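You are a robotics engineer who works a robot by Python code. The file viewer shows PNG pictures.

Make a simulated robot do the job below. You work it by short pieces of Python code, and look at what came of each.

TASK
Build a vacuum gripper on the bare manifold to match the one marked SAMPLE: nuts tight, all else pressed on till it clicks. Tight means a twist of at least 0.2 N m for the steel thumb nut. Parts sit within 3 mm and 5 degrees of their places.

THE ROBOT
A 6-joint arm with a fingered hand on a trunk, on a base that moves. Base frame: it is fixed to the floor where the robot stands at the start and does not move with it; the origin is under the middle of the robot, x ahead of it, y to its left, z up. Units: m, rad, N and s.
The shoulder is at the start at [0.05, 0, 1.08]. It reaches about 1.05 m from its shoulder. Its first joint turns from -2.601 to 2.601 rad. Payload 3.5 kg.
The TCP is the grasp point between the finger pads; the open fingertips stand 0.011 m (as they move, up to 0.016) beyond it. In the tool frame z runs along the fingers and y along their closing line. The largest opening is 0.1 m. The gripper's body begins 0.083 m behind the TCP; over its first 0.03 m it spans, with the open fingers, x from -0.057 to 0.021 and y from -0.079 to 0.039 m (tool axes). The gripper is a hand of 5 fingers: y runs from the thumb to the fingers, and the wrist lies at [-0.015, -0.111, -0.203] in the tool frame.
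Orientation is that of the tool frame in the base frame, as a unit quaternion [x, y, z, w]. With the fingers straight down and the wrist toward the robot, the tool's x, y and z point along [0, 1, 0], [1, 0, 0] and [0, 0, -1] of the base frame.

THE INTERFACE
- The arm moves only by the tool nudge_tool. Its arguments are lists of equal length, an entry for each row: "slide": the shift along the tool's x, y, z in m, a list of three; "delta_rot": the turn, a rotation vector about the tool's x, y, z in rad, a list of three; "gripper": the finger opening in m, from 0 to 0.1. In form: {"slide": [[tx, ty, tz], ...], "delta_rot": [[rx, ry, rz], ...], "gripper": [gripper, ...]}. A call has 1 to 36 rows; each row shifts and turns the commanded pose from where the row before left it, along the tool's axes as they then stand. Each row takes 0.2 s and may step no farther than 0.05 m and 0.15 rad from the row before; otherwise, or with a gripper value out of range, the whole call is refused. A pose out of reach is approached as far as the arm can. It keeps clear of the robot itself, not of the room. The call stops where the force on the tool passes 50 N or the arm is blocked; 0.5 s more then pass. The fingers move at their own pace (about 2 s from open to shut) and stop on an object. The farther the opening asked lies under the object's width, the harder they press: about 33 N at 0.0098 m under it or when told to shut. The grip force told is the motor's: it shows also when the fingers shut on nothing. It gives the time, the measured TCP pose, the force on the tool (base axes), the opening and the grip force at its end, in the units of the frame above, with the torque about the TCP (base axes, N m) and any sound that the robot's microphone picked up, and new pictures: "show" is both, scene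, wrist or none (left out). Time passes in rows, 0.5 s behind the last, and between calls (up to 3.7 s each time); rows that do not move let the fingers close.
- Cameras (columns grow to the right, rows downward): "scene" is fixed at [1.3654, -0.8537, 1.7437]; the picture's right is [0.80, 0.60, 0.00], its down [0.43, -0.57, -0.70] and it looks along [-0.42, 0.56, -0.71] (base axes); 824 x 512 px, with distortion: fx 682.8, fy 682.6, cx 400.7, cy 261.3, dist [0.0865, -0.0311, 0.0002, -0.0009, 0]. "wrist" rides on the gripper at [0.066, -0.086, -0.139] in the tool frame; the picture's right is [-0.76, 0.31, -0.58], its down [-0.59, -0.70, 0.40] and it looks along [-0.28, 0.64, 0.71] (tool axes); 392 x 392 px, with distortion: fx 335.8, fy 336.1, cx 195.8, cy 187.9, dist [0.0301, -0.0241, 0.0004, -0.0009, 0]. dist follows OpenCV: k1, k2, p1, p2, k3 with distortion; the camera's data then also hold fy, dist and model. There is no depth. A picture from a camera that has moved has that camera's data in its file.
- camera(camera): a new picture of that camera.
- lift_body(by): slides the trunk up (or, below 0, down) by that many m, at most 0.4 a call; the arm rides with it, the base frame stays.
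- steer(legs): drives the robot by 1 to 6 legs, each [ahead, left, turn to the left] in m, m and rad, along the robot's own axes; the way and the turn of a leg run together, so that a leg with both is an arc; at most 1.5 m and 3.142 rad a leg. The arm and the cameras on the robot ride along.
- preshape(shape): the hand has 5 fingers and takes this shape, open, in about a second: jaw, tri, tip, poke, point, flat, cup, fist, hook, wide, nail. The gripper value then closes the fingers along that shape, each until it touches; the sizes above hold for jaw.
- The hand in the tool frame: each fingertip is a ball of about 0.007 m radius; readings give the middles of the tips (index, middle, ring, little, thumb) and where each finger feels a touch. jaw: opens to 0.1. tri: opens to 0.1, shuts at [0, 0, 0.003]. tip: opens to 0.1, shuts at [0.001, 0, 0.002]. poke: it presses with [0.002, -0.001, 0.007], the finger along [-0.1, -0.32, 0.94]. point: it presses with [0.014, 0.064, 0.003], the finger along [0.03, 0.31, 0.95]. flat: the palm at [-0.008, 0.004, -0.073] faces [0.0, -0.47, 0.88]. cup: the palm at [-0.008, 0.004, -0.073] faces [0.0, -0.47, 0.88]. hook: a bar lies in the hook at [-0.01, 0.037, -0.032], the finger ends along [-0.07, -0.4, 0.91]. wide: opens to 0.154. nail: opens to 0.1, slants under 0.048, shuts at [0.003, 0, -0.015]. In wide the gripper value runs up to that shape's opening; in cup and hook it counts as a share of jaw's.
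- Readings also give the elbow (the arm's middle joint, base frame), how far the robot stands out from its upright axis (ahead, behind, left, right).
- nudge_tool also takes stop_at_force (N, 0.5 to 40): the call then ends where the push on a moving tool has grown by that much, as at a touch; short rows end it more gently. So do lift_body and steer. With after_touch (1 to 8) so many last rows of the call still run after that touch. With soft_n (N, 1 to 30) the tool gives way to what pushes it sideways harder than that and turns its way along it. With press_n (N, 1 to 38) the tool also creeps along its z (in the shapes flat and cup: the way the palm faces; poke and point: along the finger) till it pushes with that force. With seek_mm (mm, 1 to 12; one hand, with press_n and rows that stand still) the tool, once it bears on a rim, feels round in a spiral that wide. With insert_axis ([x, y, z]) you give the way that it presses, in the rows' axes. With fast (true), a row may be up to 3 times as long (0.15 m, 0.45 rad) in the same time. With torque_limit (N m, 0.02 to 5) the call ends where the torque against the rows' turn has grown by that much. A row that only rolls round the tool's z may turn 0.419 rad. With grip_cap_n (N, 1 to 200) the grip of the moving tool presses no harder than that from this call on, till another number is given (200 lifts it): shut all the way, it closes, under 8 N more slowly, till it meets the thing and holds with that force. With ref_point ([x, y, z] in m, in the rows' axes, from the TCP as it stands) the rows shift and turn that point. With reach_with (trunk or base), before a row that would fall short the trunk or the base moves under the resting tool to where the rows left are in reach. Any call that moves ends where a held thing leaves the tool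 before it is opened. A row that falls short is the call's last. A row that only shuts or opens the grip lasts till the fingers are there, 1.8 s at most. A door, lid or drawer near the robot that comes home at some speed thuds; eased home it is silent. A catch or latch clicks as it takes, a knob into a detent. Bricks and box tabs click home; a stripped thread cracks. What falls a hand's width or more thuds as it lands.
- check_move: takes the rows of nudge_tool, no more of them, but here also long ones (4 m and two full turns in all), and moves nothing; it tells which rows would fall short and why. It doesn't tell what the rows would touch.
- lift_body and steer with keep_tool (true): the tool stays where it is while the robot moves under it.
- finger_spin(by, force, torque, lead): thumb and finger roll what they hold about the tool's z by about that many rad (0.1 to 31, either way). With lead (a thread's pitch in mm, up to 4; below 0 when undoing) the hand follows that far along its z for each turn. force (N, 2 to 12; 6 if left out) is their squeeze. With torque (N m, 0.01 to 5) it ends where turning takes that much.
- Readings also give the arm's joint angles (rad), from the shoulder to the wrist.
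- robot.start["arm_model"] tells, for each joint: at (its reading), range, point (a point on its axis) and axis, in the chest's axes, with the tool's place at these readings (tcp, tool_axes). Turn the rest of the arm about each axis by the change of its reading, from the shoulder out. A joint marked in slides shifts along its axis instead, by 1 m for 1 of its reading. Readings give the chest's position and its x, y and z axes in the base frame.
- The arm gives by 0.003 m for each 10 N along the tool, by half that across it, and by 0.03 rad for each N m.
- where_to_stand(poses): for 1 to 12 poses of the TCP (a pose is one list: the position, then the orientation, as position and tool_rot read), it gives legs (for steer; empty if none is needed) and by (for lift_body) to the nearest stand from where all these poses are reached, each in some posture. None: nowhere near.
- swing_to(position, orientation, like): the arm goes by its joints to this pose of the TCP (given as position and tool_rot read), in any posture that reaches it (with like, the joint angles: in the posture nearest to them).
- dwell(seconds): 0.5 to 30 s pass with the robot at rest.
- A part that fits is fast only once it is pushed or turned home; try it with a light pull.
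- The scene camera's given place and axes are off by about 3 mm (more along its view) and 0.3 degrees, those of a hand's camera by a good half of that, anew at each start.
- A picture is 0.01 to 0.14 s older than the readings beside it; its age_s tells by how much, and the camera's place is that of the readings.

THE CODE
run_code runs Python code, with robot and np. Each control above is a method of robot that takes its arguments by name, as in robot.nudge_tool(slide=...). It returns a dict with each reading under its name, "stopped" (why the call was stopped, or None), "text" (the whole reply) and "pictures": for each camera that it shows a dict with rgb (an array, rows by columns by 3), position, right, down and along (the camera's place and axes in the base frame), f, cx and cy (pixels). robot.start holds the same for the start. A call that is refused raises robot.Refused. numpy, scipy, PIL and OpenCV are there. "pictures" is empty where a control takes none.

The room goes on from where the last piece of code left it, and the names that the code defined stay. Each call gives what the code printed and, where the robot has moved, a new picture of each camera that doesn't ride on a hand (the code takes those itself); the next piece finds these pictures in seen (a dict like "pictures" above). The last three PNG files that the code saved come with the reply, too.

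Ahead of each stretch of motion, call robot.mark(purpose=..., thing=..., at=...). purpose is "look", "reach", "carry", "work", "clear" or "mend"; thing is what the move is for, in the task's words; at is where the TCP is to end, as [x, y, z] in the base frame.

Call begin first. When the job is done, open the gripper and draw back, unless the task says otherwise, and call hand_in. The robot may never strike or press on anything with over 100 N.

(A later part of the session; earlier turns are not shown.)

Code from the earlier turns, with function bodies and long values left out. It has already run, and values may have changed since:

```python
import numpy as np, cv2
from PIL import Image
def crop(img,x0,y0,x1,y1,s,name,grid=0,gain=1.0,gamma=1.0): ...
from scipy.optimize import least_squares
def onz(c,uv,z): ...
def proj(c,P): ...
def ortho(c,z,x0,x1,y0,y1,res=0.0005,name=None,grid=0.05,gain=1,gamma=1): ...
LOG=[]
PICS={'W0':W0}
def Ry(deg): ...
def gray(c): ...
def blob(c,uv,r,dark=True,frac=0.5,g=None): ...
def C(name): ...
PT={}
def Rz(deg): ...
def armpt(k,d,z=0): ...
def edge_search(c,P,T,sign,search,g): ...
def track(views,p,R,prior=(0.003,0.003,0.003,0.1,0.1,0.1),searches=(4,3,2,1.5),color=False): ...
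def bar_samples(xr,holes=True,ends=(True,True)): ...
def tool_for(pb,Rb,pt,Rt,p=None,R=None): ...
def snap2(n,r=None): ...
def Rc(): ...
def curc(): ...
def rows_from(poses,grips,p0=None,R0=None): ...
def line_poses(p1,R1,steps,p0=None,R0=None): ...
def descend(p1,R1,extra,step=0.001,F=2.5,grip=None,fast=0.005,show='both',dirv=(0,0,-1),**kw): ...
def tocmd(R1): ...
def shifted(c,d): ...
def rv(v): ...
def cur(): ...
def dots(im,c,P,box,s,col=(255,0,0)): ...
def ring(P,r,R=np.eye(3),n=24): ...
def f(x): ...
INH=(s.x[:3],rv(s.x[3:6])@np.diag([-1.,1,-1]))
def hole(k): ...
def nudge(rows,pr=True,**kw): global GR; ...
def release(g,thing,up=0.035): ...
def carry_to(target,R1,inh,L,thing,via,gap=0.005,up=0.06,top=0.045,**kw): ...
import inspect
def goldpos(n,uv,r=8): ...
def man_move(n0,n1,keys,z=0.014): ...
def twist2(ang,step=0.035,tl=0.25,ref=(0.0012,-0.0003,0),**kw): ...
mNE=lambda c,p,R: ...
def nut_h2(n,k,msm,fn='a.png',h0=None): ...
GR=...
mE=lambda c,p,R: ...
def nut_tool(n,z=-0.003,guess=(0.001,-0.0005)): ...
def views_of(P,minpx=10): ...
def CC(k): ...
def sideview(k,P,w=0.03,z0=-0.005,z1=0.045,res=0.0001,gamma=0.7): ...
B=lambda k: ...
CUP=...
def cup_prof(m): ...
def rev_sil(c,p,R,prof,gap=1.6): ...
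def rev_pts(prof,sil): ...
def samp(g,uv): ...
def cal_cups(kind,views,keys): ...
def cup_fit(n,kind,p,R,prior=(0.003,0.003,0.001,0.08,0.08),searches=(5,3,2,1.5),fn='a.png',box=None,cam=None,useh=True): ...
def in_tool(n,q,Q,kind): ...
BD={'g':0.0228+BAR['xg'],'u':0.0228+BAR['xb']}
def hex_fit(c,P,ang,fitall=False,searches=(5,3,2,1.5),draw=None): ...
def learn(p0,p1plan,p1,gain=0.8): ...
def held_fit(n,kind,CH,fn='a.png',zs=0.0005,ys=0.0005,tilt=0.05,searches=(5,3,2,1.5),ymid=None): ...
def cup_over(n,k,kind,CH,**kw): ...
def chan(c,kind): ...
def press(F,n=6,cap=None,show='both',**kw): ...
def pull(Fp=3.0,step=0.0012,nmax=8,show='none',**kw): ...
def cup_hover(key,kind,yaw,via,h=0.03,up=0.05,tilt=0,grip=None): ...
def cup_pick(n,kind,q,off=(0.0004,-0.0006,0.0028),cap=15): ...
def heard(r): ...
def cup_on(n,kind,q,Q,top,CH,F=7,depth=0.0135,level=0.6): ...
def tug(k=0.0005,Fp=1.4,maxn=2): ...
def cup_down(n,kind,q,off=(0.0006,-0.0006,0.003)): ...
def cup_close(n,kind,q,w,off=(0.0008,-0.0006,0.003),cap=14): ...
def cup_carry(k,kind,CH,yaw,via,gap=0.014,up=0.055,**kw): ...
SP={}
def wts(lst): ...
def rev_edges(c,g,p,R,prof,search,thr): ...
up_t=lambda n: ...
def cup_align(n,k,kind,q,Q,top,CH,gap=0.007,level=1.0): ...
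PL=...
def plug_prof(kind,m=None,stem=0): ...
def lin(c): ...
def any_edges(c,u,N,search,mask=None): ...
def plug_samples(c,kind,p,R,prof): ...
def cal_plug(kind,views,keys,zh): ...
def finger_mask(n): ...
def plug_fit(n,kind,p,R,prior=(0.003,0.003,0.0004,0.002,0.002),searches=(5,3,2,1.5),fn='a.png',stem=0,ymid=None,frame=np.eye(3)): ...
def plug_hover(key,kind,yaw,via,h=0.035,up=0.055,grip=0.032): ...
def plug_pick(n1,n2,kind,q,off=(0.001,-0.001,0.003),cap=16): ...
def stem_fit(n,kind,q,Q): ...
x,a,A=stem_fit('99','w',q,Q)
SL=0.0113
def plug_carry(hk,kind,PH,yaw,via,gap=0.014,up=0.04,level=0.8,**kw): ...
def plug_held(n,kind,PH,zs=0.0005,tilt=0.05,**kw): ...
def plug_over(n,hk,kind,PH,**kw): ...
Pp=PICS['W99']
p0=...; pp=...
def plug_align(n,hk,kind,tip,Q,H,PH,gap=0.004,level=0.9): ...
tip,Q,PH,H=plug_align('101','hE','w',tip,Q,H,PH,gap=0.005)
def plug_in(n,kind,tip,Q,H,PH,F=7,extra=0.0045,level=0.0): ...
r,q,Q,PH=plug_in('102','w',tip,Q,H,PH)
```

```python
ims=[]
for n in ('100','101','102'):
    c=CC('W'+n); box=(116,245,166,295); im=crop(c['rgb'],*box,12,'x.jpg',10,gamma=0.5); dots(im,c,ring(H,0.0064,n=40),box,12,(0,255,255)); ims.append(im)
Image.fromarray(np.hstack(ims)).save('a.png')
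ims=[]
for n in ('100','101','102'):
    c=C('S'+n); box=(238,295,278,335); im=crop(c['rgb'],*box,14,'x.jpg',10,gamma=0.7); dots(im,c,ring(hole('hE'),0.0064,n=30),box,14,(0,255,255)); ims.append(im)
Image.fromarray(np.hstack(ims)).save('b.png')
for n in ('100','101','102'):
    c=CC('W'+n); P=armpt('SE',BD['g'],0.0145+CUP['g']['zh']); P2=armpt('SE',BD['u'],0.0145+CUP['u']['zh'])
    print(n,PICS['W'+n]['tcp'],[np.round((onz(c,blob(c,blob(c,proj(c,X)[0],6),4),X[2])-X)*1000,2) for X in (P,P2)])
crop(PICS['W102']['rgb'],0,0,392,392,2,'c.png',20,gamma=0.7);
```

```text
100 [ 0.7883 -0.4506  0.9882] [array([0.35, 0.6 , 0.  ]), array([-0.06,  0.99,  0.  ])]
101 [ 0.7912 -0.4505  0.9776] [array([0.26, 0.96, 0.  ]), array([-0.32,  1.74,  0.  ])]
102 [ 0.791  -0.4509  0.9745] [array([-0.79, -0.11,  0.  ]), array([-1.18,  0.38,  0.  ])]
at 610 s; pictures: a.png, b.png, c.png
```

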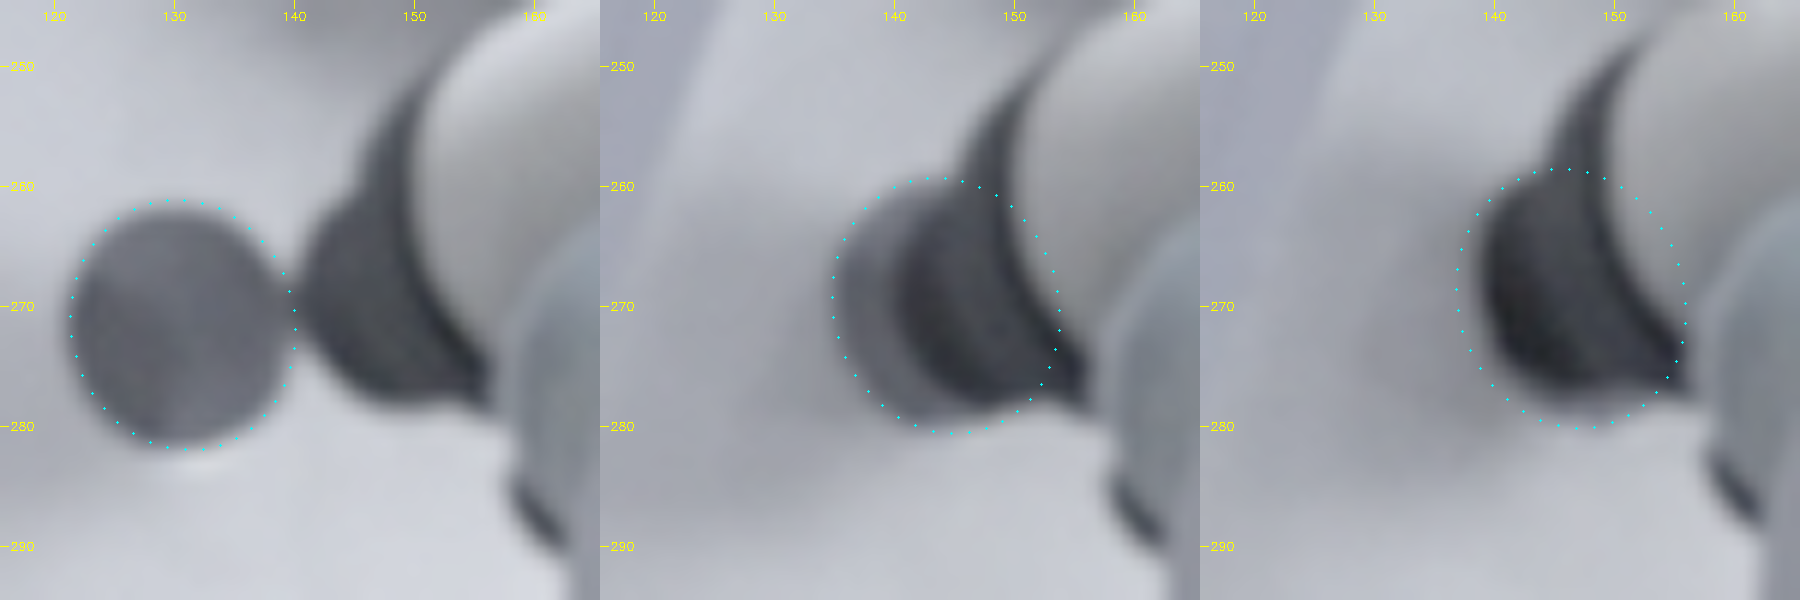

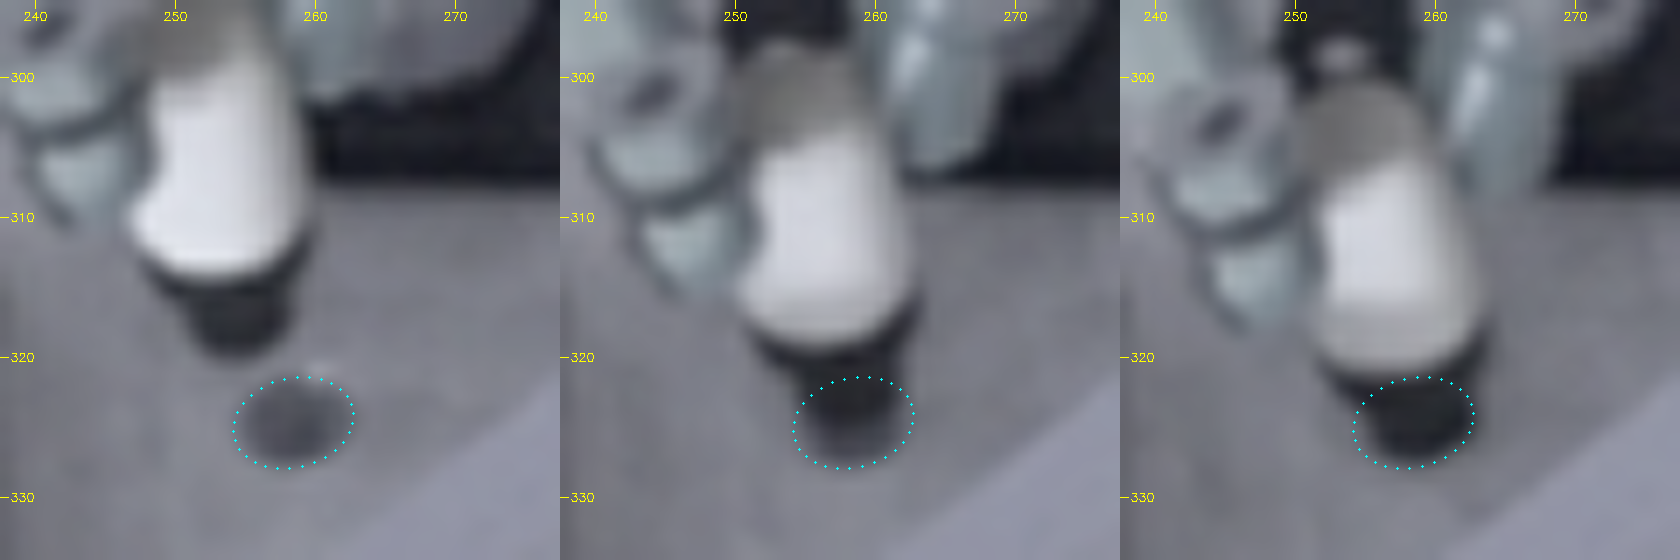

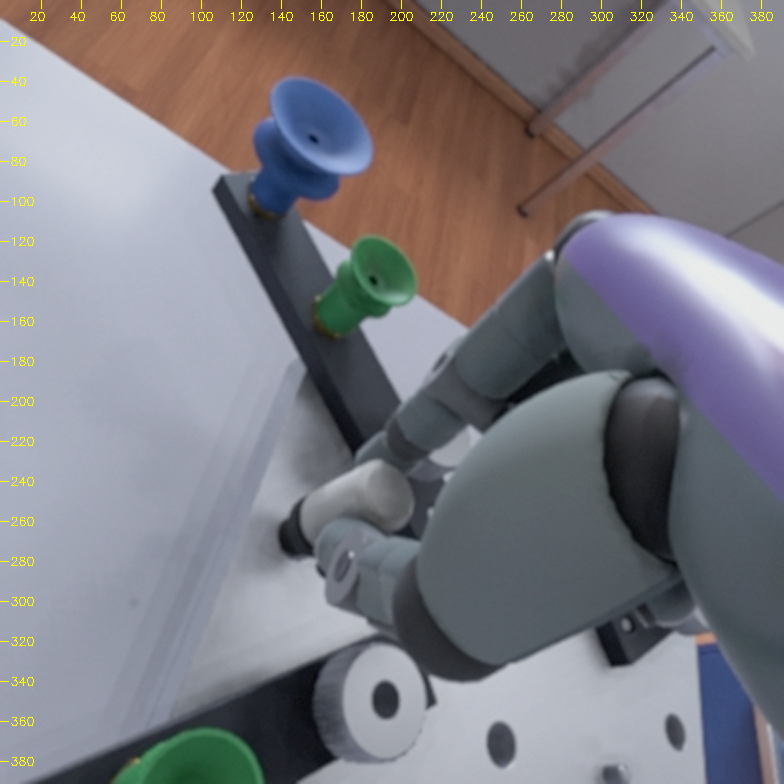

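```python
SL=0.012
def hand_off(n,n0,feats):
    """shift of the hand's true place in picture n against picture n0, from fixed dark spots (3 axes)"""
    c0,c=CC('W'+n0),CC('W'+n); X=[onz(c0,blob(c0,blob(c0,proj(c0,P)[0],r+2),r),P[2]) for P,r in feats]; U=[np.array(blob(c,blob(c,proj(c,P)[0],r+2),r)) for P,(_,r) in zip(X,feats)]
    s=least_squares(lambda d:np.concatenate([(proj(shifted(c,d),P)[0]-u)/0.15 for P,u in zip(X,U)]+[d/0.001]),np.zeros(3),x_scale=1e-3,loss='soft_l1'); print(n,'hand off',np.round(s.x*1000,2),'res',np.round(s.fun[:-3]*0.15,2)); return s.x
FE=[(armpt('SE',BD['g'],0.0145+CUP['g']['zh']),4),(armpt('SE',BD['u'],0.0145+CUP['u']['zh']),4),(armpt('NE',0.0228,0.031),13),(hole('hS'),14)]
d1=hand_off('101','100',FE[:3]); d2=hand_off('102','100',FE[:3])
H0=hole('hE')+[0.00102,0.00029,0]
for n,d in (('101',d1),('102',d2)):
    q,Q,PH2,dr=plug_held(n,'w',PH,zs=0.0005,fn=None); print('tip - hole',np.round((q+Q@[0,0,-SL]+d-H0)*1000,2))
```

```text
101 hand off [0.55 0.64 0.95] res [ 0.05  0.02  0.17 -0.05 -0.2   0.02]
102 hand off [1.16 0.81 0.12] res [-0.04  0.01  0.02 -0.02  0.01  0.01]
plug shoulder [ 0.7943 -0.45    0.9477] axis [-0.074 -0.045  0.996] | grip point in tool [1.2 0.5 3.1] axis in tool [-0.067  0.07  -0.995] bias -0.11 n 72 med 0.28
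tip - hole [2.95 2.96 4.52]
plug shoulder [ 0.7929 -0.4523  0.9443] axis [-0.031 -0.006  1.   ] | grip point in tool [1.3 1.3 3.2] axis in tool [-0.03   0.025 -0.999] bias 0.20 n 80 med 0.27
tip - hole [1.59 0.34 0.34]
at 610 s; pictures: none, as the robot has not moved
```

```python
q,Q,PH,dr=plug_held('102','w',PH,zs=0.0005,fn=None); tip=q+Q@[0,0,-SL]
p,R=cur(); R0=Rc(); w=np.cross(Q[:,2],[0,0,1])*0.6; p1=tip+[-0.0011,0.0004,0.0035]+rv(w)@(p-tip)
robot.mark(purpose='mend',thing='white plug',at=[float(v) for v in hole('hE')+[0,0,0.0305]])
r=nudge(rows_from([(p+[0,0,0.0025],R0),(p1,rv(w)@R0),(p1,rv(w)@R0)],[0]*3),show='both'); snap2('103',r)
d=hand_off('103','100',FE[:3]); q,Q,PH,dr=plug_held('103','w',PH,zs=0.0005,searches=(2.5,2,1.5)); tip=q+Q@[0,0,-SL]; print('tip - hole',np.round((tip+d-H0)*1000,2))
def zoom(n,H,tip,Q,fn='b.png'):
    c=CC('W'+n); box=(122,248,162,288); im=crop(c['rgb'],*box,20,'x.jpg',10,gamma=0.5); dots(im,c,ring(H,0.0062,n=60),box,20,(0,255,255)); dots(im,c,ring(tip+Q@[0,0,0.001],0.0058,Q,n=60),box,20,(255,0,0))
    c=C('S'+n); u=proj(c,H)[0].astype(int); box=(u[0]-13,u[1]-16,u[0]+14,u[1]+11); im2=crop(c['rgb'],*box,30,'x.jpg',10,gamma=0.7)[:800]; Image.fromarray(np.hstack([im,im2])).save(fn)
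zoom('103',H0-d,tip,Q)
```

```text
plug shoulder [ 0.7929 -0.4523  0.9443] axis [-0.031 -0.006  1.   ] | grip point in tool [1.3 1.3 3.2] axis in tool [-0.03   0.025 -0.999] bias 0.20 n 80 med 0.27
t 610.4 p [ 0.7917 -0.4501  0.976 ] yaw -100.09 zaxis [-0.0213 -0.0142 -0.9997] F [0.7, -0.1, 0.3] M [0.02, -0.01, 0.02] open 0.0116 g 10.3 stopped None
    fingertips: [[0.0015, 0.0144, 0.0039], [-0.0081, -0.015, -0.0486], [-0.0229, -0.0192, -0.0542], [-0.0325, -0.0164, -0.0619], [0.0008, -0.0129, 0.0028]]
    touch: [[0.0007, 0.0105, 0.0038], -, -, -, [0.0011, -0.008, 0.0029]]
    joint angles: [-0.052, 1.531, 0.0, 0.278, -0.206, -0.894, 0.307]
    joints allow a turn about the tool's z of: [0.873, -1.047]
103 hand off [0.16 0.15 1.14] res [ 0.05  0.02  0.18 -0.05 -0.2   0.01]
plug shoulder [ 0.7923 -0.4514  0.9454] axis [ 0.011 -0.006  1.   ] | grip point in tool [1.5 1.2 3.2] axis in tool [-0.006  0.022 -1.   ] bias 0.11 n 80 med 0.19
tip - hole [-0.52  0.6   2.39]
at 610 s; pictures: scene, a.png, b.png
```

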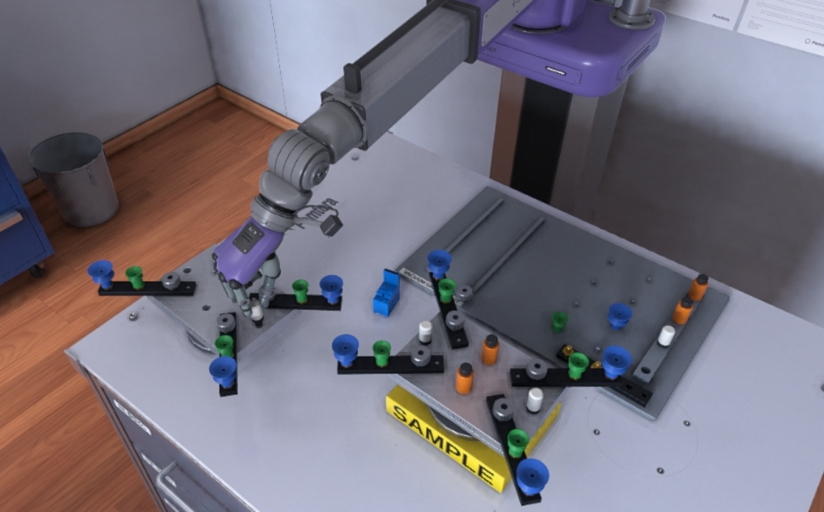

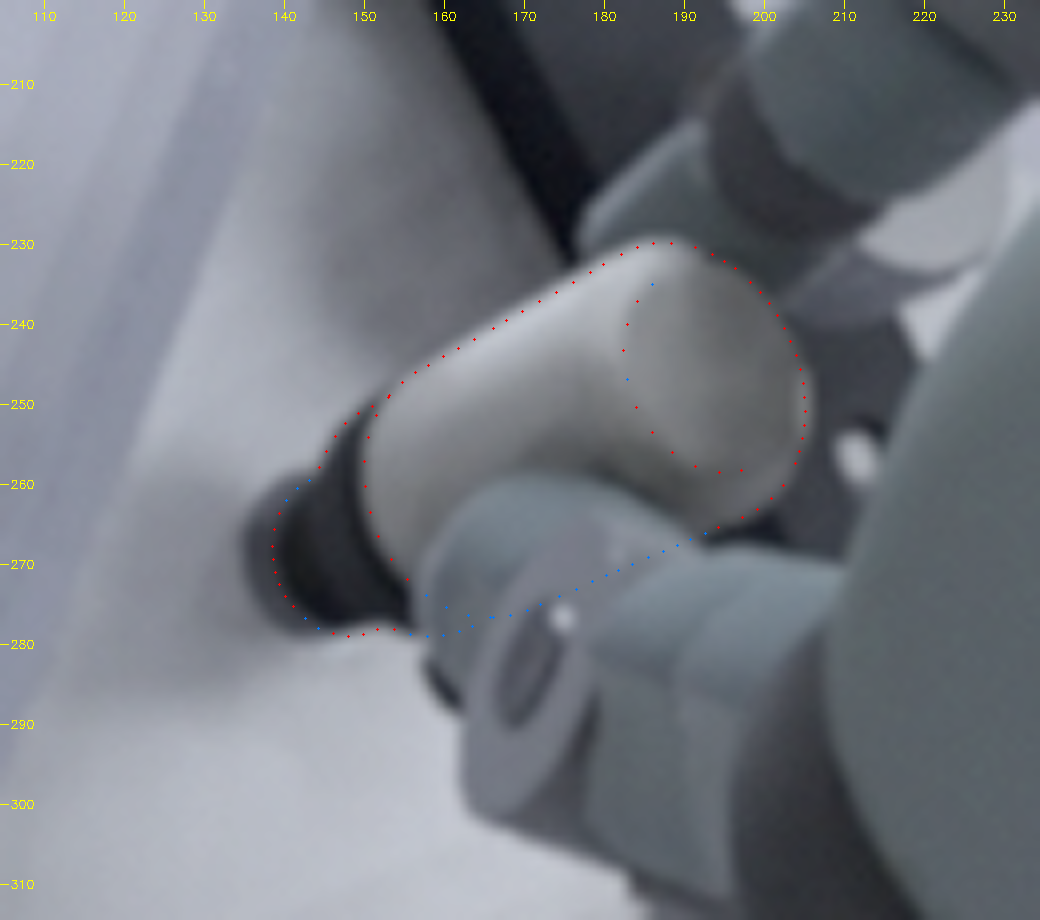

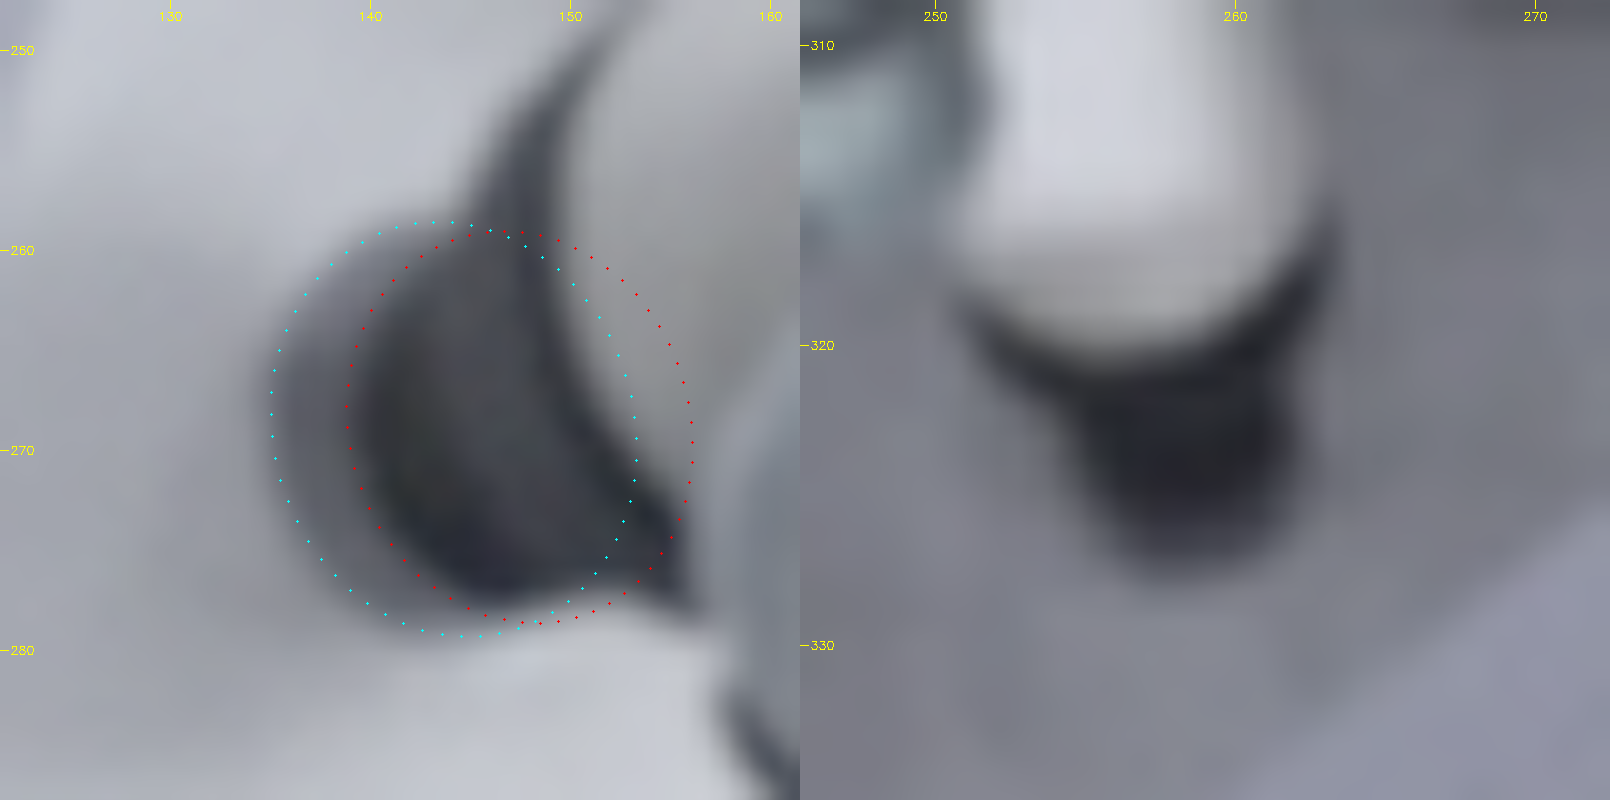

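```python
robot.mark(purpose='work',thing='white plug',at=[float(v) for v in hole('hE')+[0,0,0.0305]])
p,R0=curc(); poses=[(p+[0.00025,-0.0003,-z],R0) for z in (0.001,0.002,0.003,0.004,0.005,0.0065,0.008,0.01,0.012)]
r=nudge(rows_from(poses,[0]*len(poses)),stop_at_force=3,show='both'); snap2('104',r)
d=hand_off('104','100',FE[:3]); q,Q,PH,dr=plug_held('104','w',PH,zs=0.0005,searches=(2.5,2,1.5)); tip=q+Q@[0,0,-SL]; print('tip - hole',np.round((tip+d-H0)*1000,2)); zoom('104',H0-d,tip,Q)
```

```text
t 612.6 p [ 0.7923 -0.4519  0.9646] yaw -100.09 zaxis [-0.0233 -0.014  -0.9996] F [0.8, 0.3, 1.1] M [0.03, -0.03, -0.01] open 0.0116 g 9.2 stopped None
    fingertips: [[0.0015, 0.0144, 0.0039], [-0.0081, -0.015, -0.0486], [-0.0229, -0.0192, -0.0542], [-0.0325, -0.0164, -0.0619], [0.0008, -0.0129, 0.0028]]
    touch: [[0.0004, 0.0095, 0.003], -, -, -, [0.0012, -0.0082, 0.0035]]
    joint angles: [-0.052, 1.515, 0.0, 0.279, -0.209, -0.878, 0.312]
    joints allow a turn about the tool's z of: [0.873, -1.047]
104 hand off [0.76 1.02 0.84] res [ 0.05  0.05  0.02 -0.06 -0.06  0.01]
plug shoulder [ 0.7922 -0.4533  0.9334] axis [ 0.022 -0.017  1.   ] | grip point in tool [1.4 1.3 3.3] axis in tool [ 0.005  0.03  -1.   ] bias 0.07 n 78 med 0.18
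tip - hole [-0.11 -0.27 -9.83]
at 613 s; pictures: scene, a.png, b.png
```

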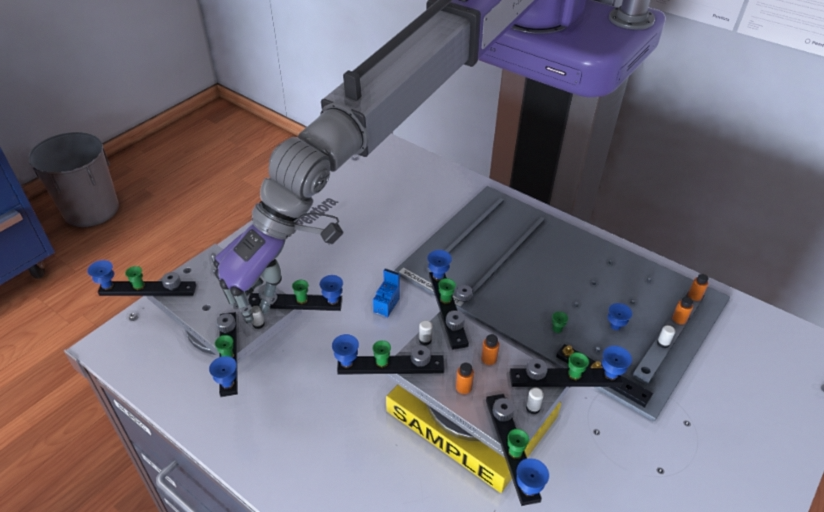

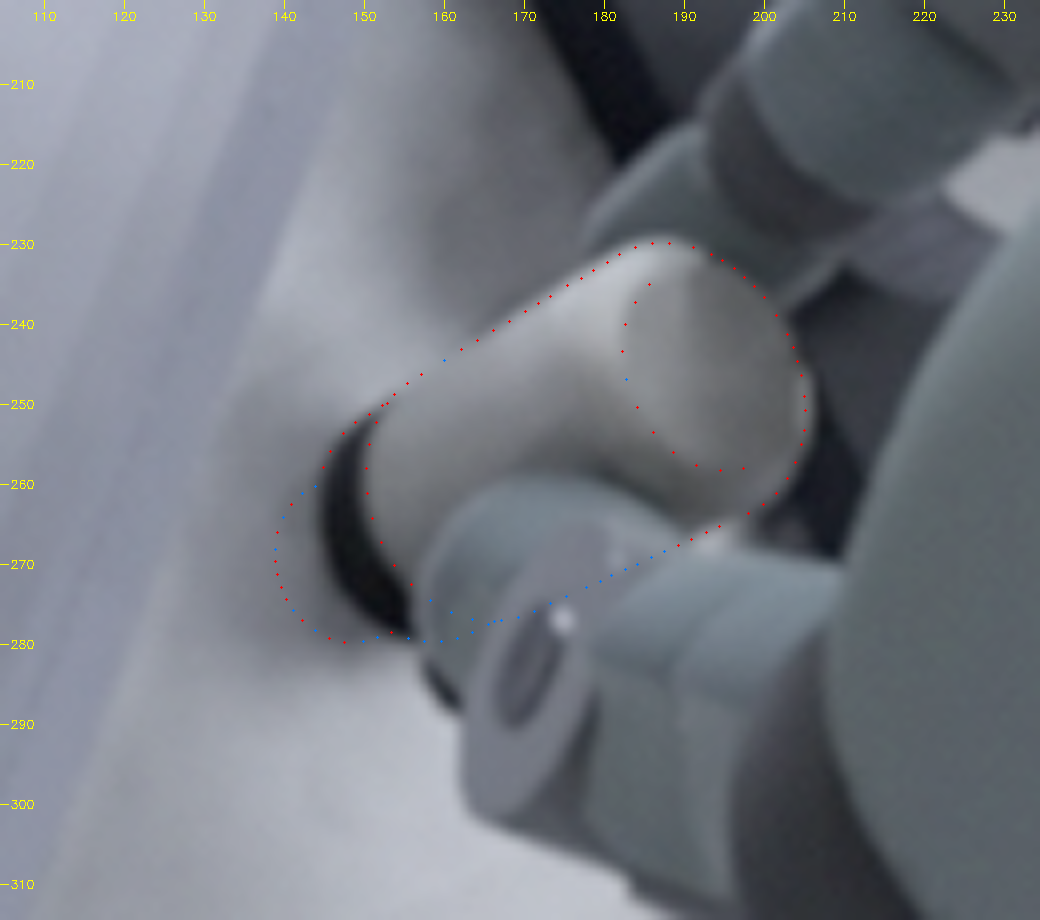

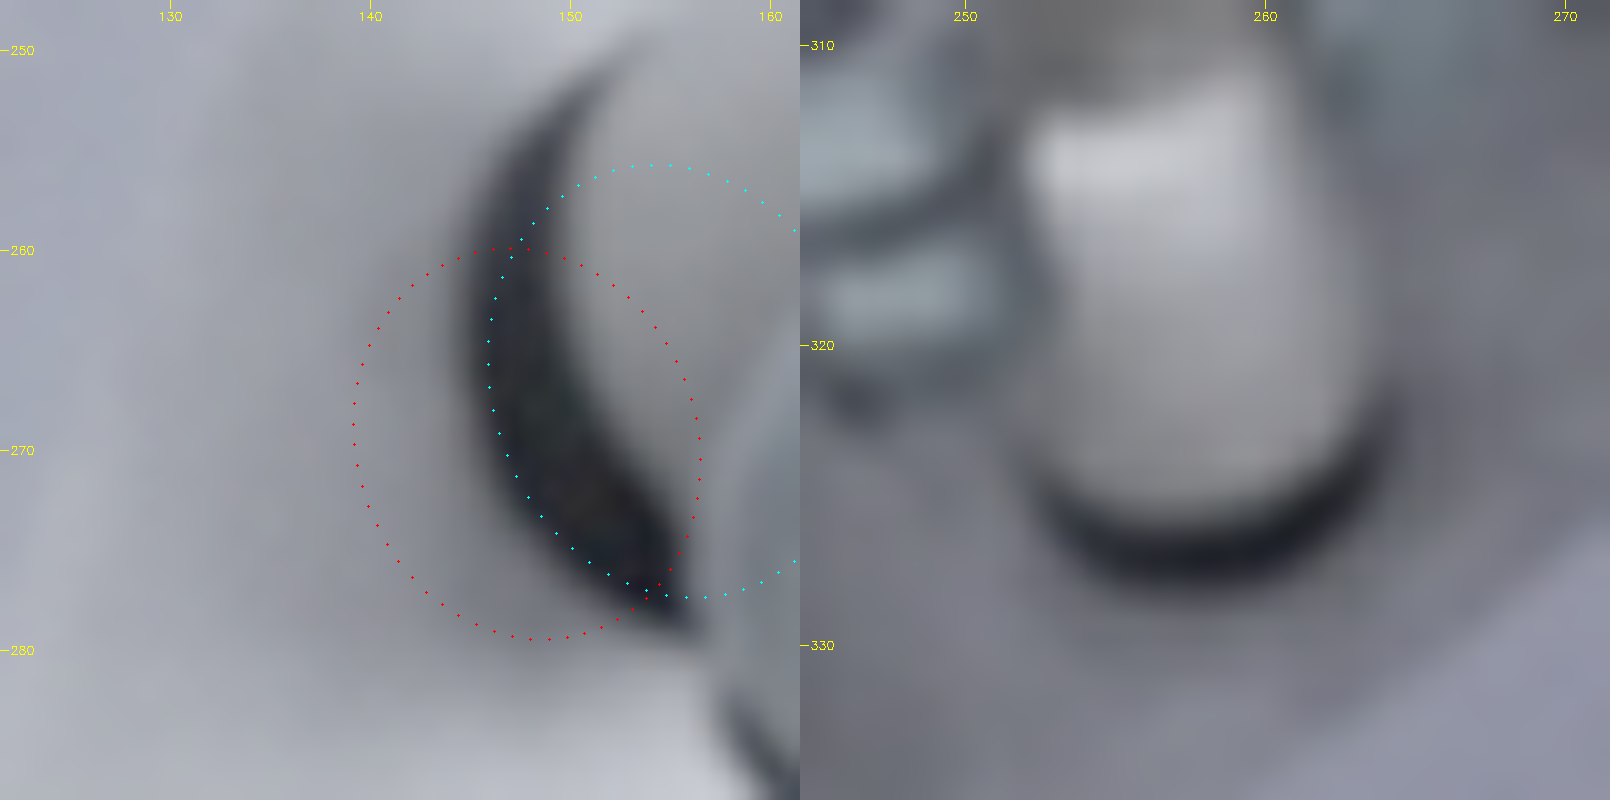

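```python
def push(D=0.007,F=7,n=6):
    p,R0=curc(); poses=[(p-[0,0,D*(i+1)/n],R0) for i in range(n)]
    return nudge(rows_from(poses,[GR]*n),stop_at_force=F,show='both')
r=push(0.0075,6.5); snap2('105',r)
d=hand_off('105','100',FE[:3]); q,Q,PH,dr=plug_fit('105','w',PICS['W105']['tcp']+PICS['W105']['Rt']@PH[0],Q,prior=(0.001,0.001,0.001,0.03,0.03),searches=(2.5,2,1.5)); print('shoulder - hole',np.round((q+d-H0)*1000,2),heard(r))
if heard(r): r,F=tug(k=0.0007,maxn=3)
```

```text
t 614.5 p [ 0.7926 -0.4511  0.9614] yaw -100.09 zaxis [-0.0213 -0.0142 -0.9997] F [-1.5, 1.1, 2.2] M [-0.01, 0.0, -0.02] open 0.012 g 10.1 stopped stopped in row 6: the force on the tool changed by as much as was asked; the commanded pose now lies on the row's line, as far along as the tool got
    fingertips: [[0.0015, 0.0144, 0.0039], [-0.0081, -0.015, -0.0486], [-0.0229, -0.0192, -0.0542], [-0.0325, -0.0164, -0.0619], [0.0008, -0.0129, 0.0028]]
    touch: [[0.0011, 0.0105, 0.0038], -, -, -, [0.0012, -0.0079, 0.0034]]
    joint angles: [-0.052, 1.513, 0.0, 0.279, -0.209, -0.876, 0.312]
    joints allow a turn about the tool's z of: [0.873, -1.047]
    heard: snap
    stopped in row 6: the force on the tool changed by as much as was asked; the commanded pose now lies on the row's line, as far along as the tool got
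105 hand off [0.24 0.29 0.78] res [-0.04 -0.09  0.11  0.04 -0.04  0.03]
plug shoulder [ 0.7928 -0.4516  0.932 ] axis [-0.013 -0.011  1.   ] | grip point in tool [1.1 1.1 3. ] axis in tool [-0.029  0.032 -0.999] bias 0.22 n 78 med 0.21
shoulder - hole [0.23 0.44 0.62] ['heard: snap']
rose 2.5 mm, force [-2.  -0.2 -1.1] [-0.9, -0.5, -0.7] z 0.9618 [] None
at 615 s; pictures: scene, a.png
```

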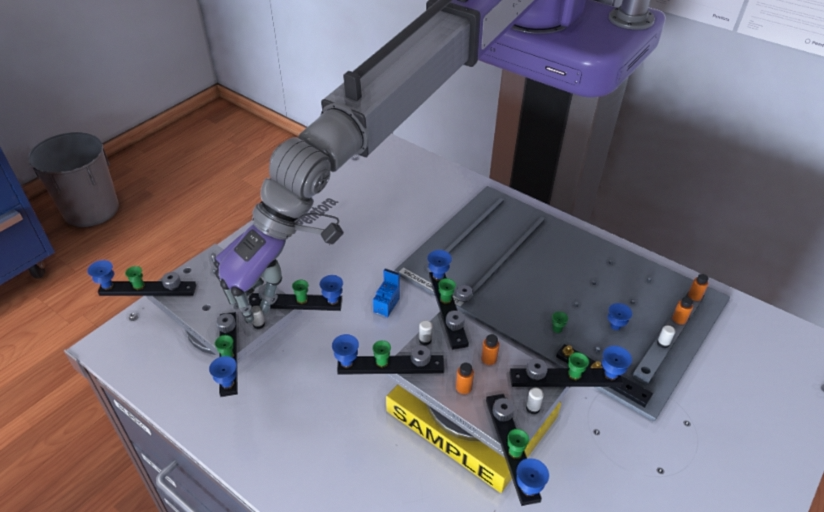

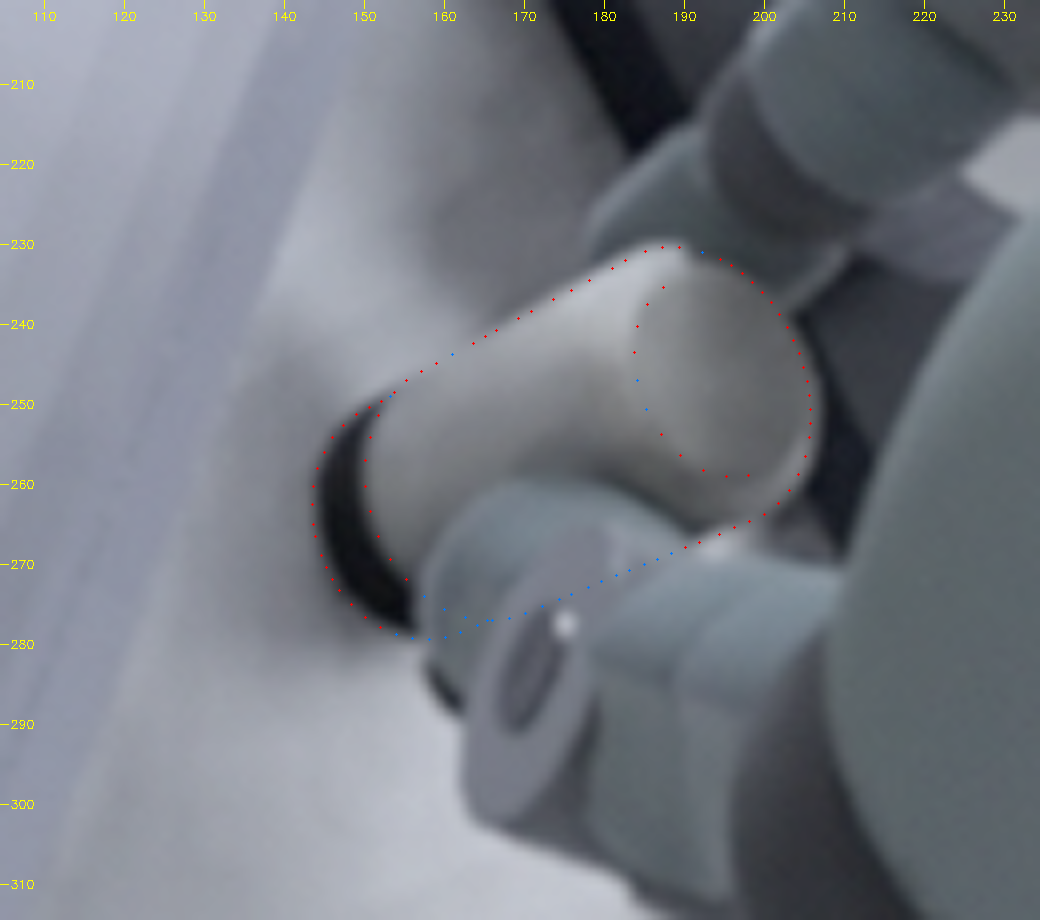

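```python
r=release(0.026,'white plug')
print(INH)
```

```text
t 616.9 p [ 0.7917 -0.4511  0.9641] yaw -100.09 zaxis [-0.0233 -0.014  -0.9996] F [0.6, 0.0, 0.2] M [-0.02, 0.02, 0.04] open 0.0259 g 0.0 stopped None
    mean force: [-0.71, -0.3, -0.52]
    fingertips: [[0.0006, 0.02, 0.004], [-0.0083, -0.0119, -0.0344], [-0.0229, -0.0165, -0.0417], [-0.0332, -0.0175, -0.0499], [-0.0007, -0.0209, 0.0033]]
    joint angles: [-0.054, 1.515, 0.0, 0.279, -0.209, -0.878, 0.312]
    joints allow a turn about the tool's z of: [0.873, -1.047]
(array([ 0.0364,  0.0017, -0.0228]), array([[-0.7954,  0.114 , -0.5953],
       [-0.0126,  0.9788,  0.2043],
       [ 0.606 ,  0.1699, -0.7771]]))
at 617 s; pictures: scene
```

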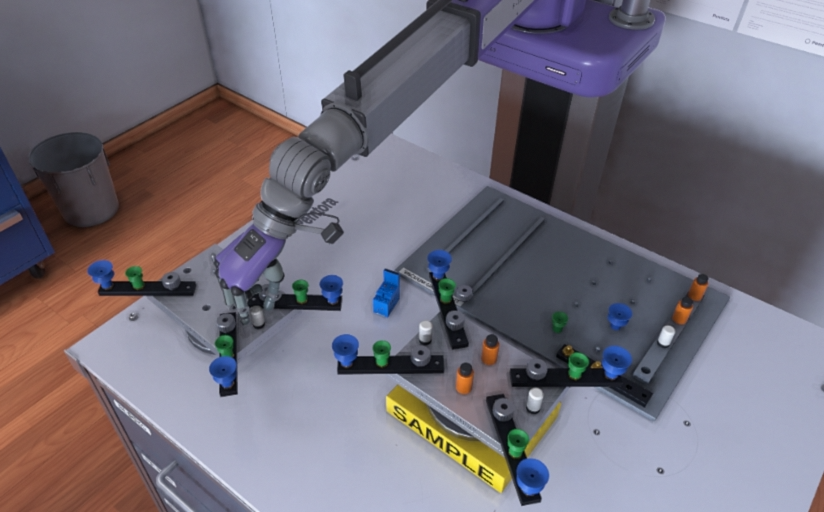

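```python
for l in LOG:
    if l.get('clock',999)<96 and l.get('shape') in ('tri','jaw'):
        print(l['clock'],l['shape'],np.round(l['position'],4),l['ft_force'],l['opening'],l['grasp_force'],(str(l['stopped'])[:40]), [l['fingertips'][i] for i in (0,1,4)] if l['shape']=='tri' else '')
```

```text
2.0 jaw [ 0.6657 -0.5742  1.1626] [0.4, 0.8, 0.2] 0.0998 0.1 None 
5.7 jaw [ 0.8499 -0.1093  1.0206] [-0.5, 0.3, 0.0] 0.0423 0.1 None 
9.9 jaw [ 1.0563 -0.0769  0.9375] [0.1, 0.1, 0.0] 0.0429 0.0 None 
13.7 jaw [ 1.056  -0.0772  0.8902] [0.2, -0.2, 0.7] 0.043 0.1 stopped in row 17: the force on the tool 
14.7 jaw [ 1.0566 -0.0796  0.8951] [-0.5, -0.5, 0.7] 0.0197 0.0 None 
15.2 jaw [ 1.0567 -0.0794  0.895 ] [-0.4, 0.4, 0.1] 0.017 20.3 None 
20.6 jaw [ 0.6234 -0.4934  0.9812] [0.1, 0.0, -0.9] 0.0135 20.2 None 
21.9 jaw [ 0.6246 -0.4998  0.97  ] [-0.3, -0.2, -0.8] 0.0143 19.9 None 
23.2 jaw [ 0.6248 -0.4991  0.9683] [0.2, -0.3, -0.8] 0.014 20.1 None 
27.5 jaw [ 0.626  -0.4989  0.947 ] [-0.4, -0.5, -0.7] 0.014 20.1 stopped in row 19: the force on the tool 
29.6 jaw [ 0.6242 -0.4993  0.9453] [0.1, -0.4, 0.1] 0.0432 0.1 None 
31.1 jaw [ 0.6609 -0.4605  1.0192] [-0.3, 0.3, 0.7] 0.0434 0.1 None 
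32.0 tri [ 0.661  -0.4608  1.0189] [0.2, 0.4, 0.0] 0.0997 0.0 None [[0.0075, 0.0551, 0.0001], [-0.0092, 0.0567, 0.0043], [-0.0001, -0.058, 0.0022]]
36.9 tri [1.0695 0.0193 0.928 ] [0.2, 0.1, -0.3] 0.0416 0.1 None [[0.0095, 0.0282, 0.0036], [-0.0085, 0.0282, 0.0039], [-0.0007, -0.0288, 0.003]]
39.8 tri [1.0729 0.0141 0.8916] [-0.1, -0.6, 0.3] 0.043 0.1 stopped in row 12: the force on the tool [[0.0095, 0.0282, 0.0036], [-0.0085, 0.0282, 0.0039], [-0.0007, -0.0288, 0.003]]
41.3 tri [1.0716 0.0149 0.8917] [-1.0, -0.3, 1.7] 0.0209 10.8 None [[0.0082, 0.017, 0.0048], [-0.0078, 0.0168, 0.0044], [0.0001, -0.02, 0.0037]]
42.9 tri [1.0711 0.0164 0.9262] [-1.1, -0.1, -0.6] 0.0199 14.9 None [[0.0081, 0.0158, 0.0025], [-0.0079, 0.0158, 0.0045], [0.0, -0.0179, 0.0031]]
47.4 tri [ 0.8108 -0.385   0.9747] [-0.2, 0.1, -0.2] 0.0192 15.0 None [[0.0089, 0.016, 0.0034], [-0.0092, 0.0156, 0.0048], [0.0, -0.0179, 0.0031]]
51.8 tri [ 0.8135 -0.386   0.9466] [-0.9, 0.0, -0.2] 0.0193 15.2 stopped in row 19: the force on the tool [[0.0081, 0.0161, 0.003], [-0.0099, 0.0151, 0.0042], [-0.0008, -0.0181, 0.0023]]
53.5 tri [ 0.8134 -0.3854  0.9457] [-0.1, -0.6, 1.0] 0.038 0.1 None [[0.0084, 0.0252, 0.0039], [-0.0087, 0.0248, 0.0042], [0.0006, -0.0268, 0.0039]]
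56.8 tri [ 0.8728 -0.0496  0.9217] [0.6, 0.1, 0.7] 0.0381 0.1 None [[0.0084, 0.0252, 0.0039], [-0.0087, 0.0248, 0.0042], [0.0006, -0.0268, 0.0039]]
60.0 tri [ 0.8719 -0.0492  0.8918] [-2.2, 0.7, 0.5] 0.0286 0.0 stopped in row 13: the force on the tool [[0.0088, 0.0207, 0.0041], [-0.0094, 0.0199, 0.0032], [-0.0002, -0.0229, 0.0028]]
61.8 tri [ 0.8718 -0.048   0.8917] [1.8, 0.0, 3.9] 0.0188 14.6 None [[0.0085, 0.0167, 0.0048], [-0.0091, 0.0166, 0.004], [0.0011, -0.0167, 0.003]]
63.8 tri [ 0.8728 -0.0491  1.0192] [0.7, 0.3, -0.6] 0.0184 15.2 None [[0.0085, 0.0167, 0.0048], [-0.0091, 0.0166, 0.004], [0.0001, -0.0167, 0.0032]]
67.1 tri [ 0.8134 -0.5191  0.9764] [0.5, 0.6, -1.3] 0.0182 14.9 None [[0.0076, 0.0154, 0.0035], [-0.0091, 0.0166, 0.004], [0.0001, -0.0167, 0.0032]]
71.5 tri [ 0.8111 -0.5183  0.9492] [2.3, -0.4, 1.9] 0.0179 14.6 stopped in row 19: the force on the tool [[0.0076, 0.0154, 0.0035], [-0.0088, 0.0127, 0.003], [-0.0014, -0.016, 0.0021]]
73.8 tri [ 0.807  -0.5169  0.9711] [-0.2, 0.1, -1.3] 0.0157 14.7 None [[0.0086, 0.017, 0.0043], [-0.0086, 0.0119, 0.0046], [0.0, -0.0172, 0.0027]]
75.7 tri [ 0.8081 -0.519   0.9686] [-0.2, 0.4, -0.6] 0.0154 15.3 None [[0.0089, 0.0157, 0.0039], [-0.0086, 0.0119, 0.0046], [-0.0012, -0.0166, 0.003]]
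76.9 tri [ 0.8102 -0.5165  0.9659] [-0.1, -0.2, -1.1] 0.0154 14.9 None [[0.0089, 0.0157, 0.0039], [-0.0086, 0.0119, 0.0046], [0.0002, -0.0158, 0.0026]]
78.8 tri [ 0.8094 -0.5178  0.9629] [0.0, 0.6, 0.5] 0.0153 15.0 None [[0.0081, 0.0161, 0.0037], [-0.0086, 0.0119, 0.0046], [0.0013, -0.0156, 0.003]]
80.4 tri [ 0.8082 -0.5191  0.9679] [-0.1, -0.3, -1.0] 0.0156 15.6 None [[0.0083, 0.0176, 0.0037], [-0.0086, 0.0119, 0.0046], [0.0001, -0.0154, 0.0033]]
82.2 tri [ 0.808  -0.5178  0.958 ] [0.4, -0.3, -1.2] 0.0156 14.8 None [[0.0083, 0.0176, 0.0037], [-0.0086, 0.0119, 0.0046], [-0.0008, -0.016, 0.0016]]
84.9 tri [ 0.8085 -0.5169  0.9465] [0.5, 0.3, -1.1] 0.0156 15.5 None [[0.0083, 0.0176, 0.0037], [-0.0086, 0.0119, 0.0046], [-0.0008, -0.016, 0.0016]]
86.8 tri [ 0.8081 -0.518   0.9477] [-0.1, 0.0, 0.5] 0.0359 0.0 None [[0.0094, 0.0242, 0.0041], [-0.0095, 0.0253, 0.0043], [0.0003, -0.0262, 0.0029]]
92.7 tri [ 0.9258 -0.0303  0.9328] [-0.8, 0.9, 0.5] 0.0358 0.1 None [[0.0094, 0.0242, 0.0041], [-0.0095, 0.0253, 0.0043], [0.0003, -0.0262, 0.0029]]
at 617 s; pictures: none, as the robot has not moved
```

```python
ortho(CC('W90'),0.8885,1.2,1.33,-0.22,-0.11,res=0.00012,name='a.png',grid=0.01,gamma=0.7)
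ortho(CC('W90'),0.8924,1.2,1.33,-0.22,-0.11,res=0.00012,name='b.png',grid=0.01,gamma=0.7)
b4sm=bar_samples({1:[(-0.03,0.0)],-1:[(-0.03,0.04)]},ends=(True,False))
ang=np.degrees(np.arctan2(*(PT['b4b']-PT['b4p'])[[1,0]])); print(ang)
pb4,Rb4,ib=track([(CC('W90'),b4sm)],PT['b4s'],Rz(ang),prior=(0.002,0.002,0.0003,0.001,0.001,0.02)); print(pb4,np.degrees(np.arctan2(Rb4[1,0],Rb4[0,0])),ib['rms'])
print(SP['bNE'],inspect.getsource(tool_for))
```

```text
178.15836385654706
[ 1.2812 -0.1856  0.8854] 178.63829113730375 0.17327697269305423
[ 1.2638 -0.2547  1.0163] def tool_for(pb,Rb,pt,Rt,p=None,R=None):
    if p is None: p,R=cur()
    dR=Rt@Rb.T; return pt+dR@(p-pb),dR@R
at 617 s; pictures: a.png, b.png
```

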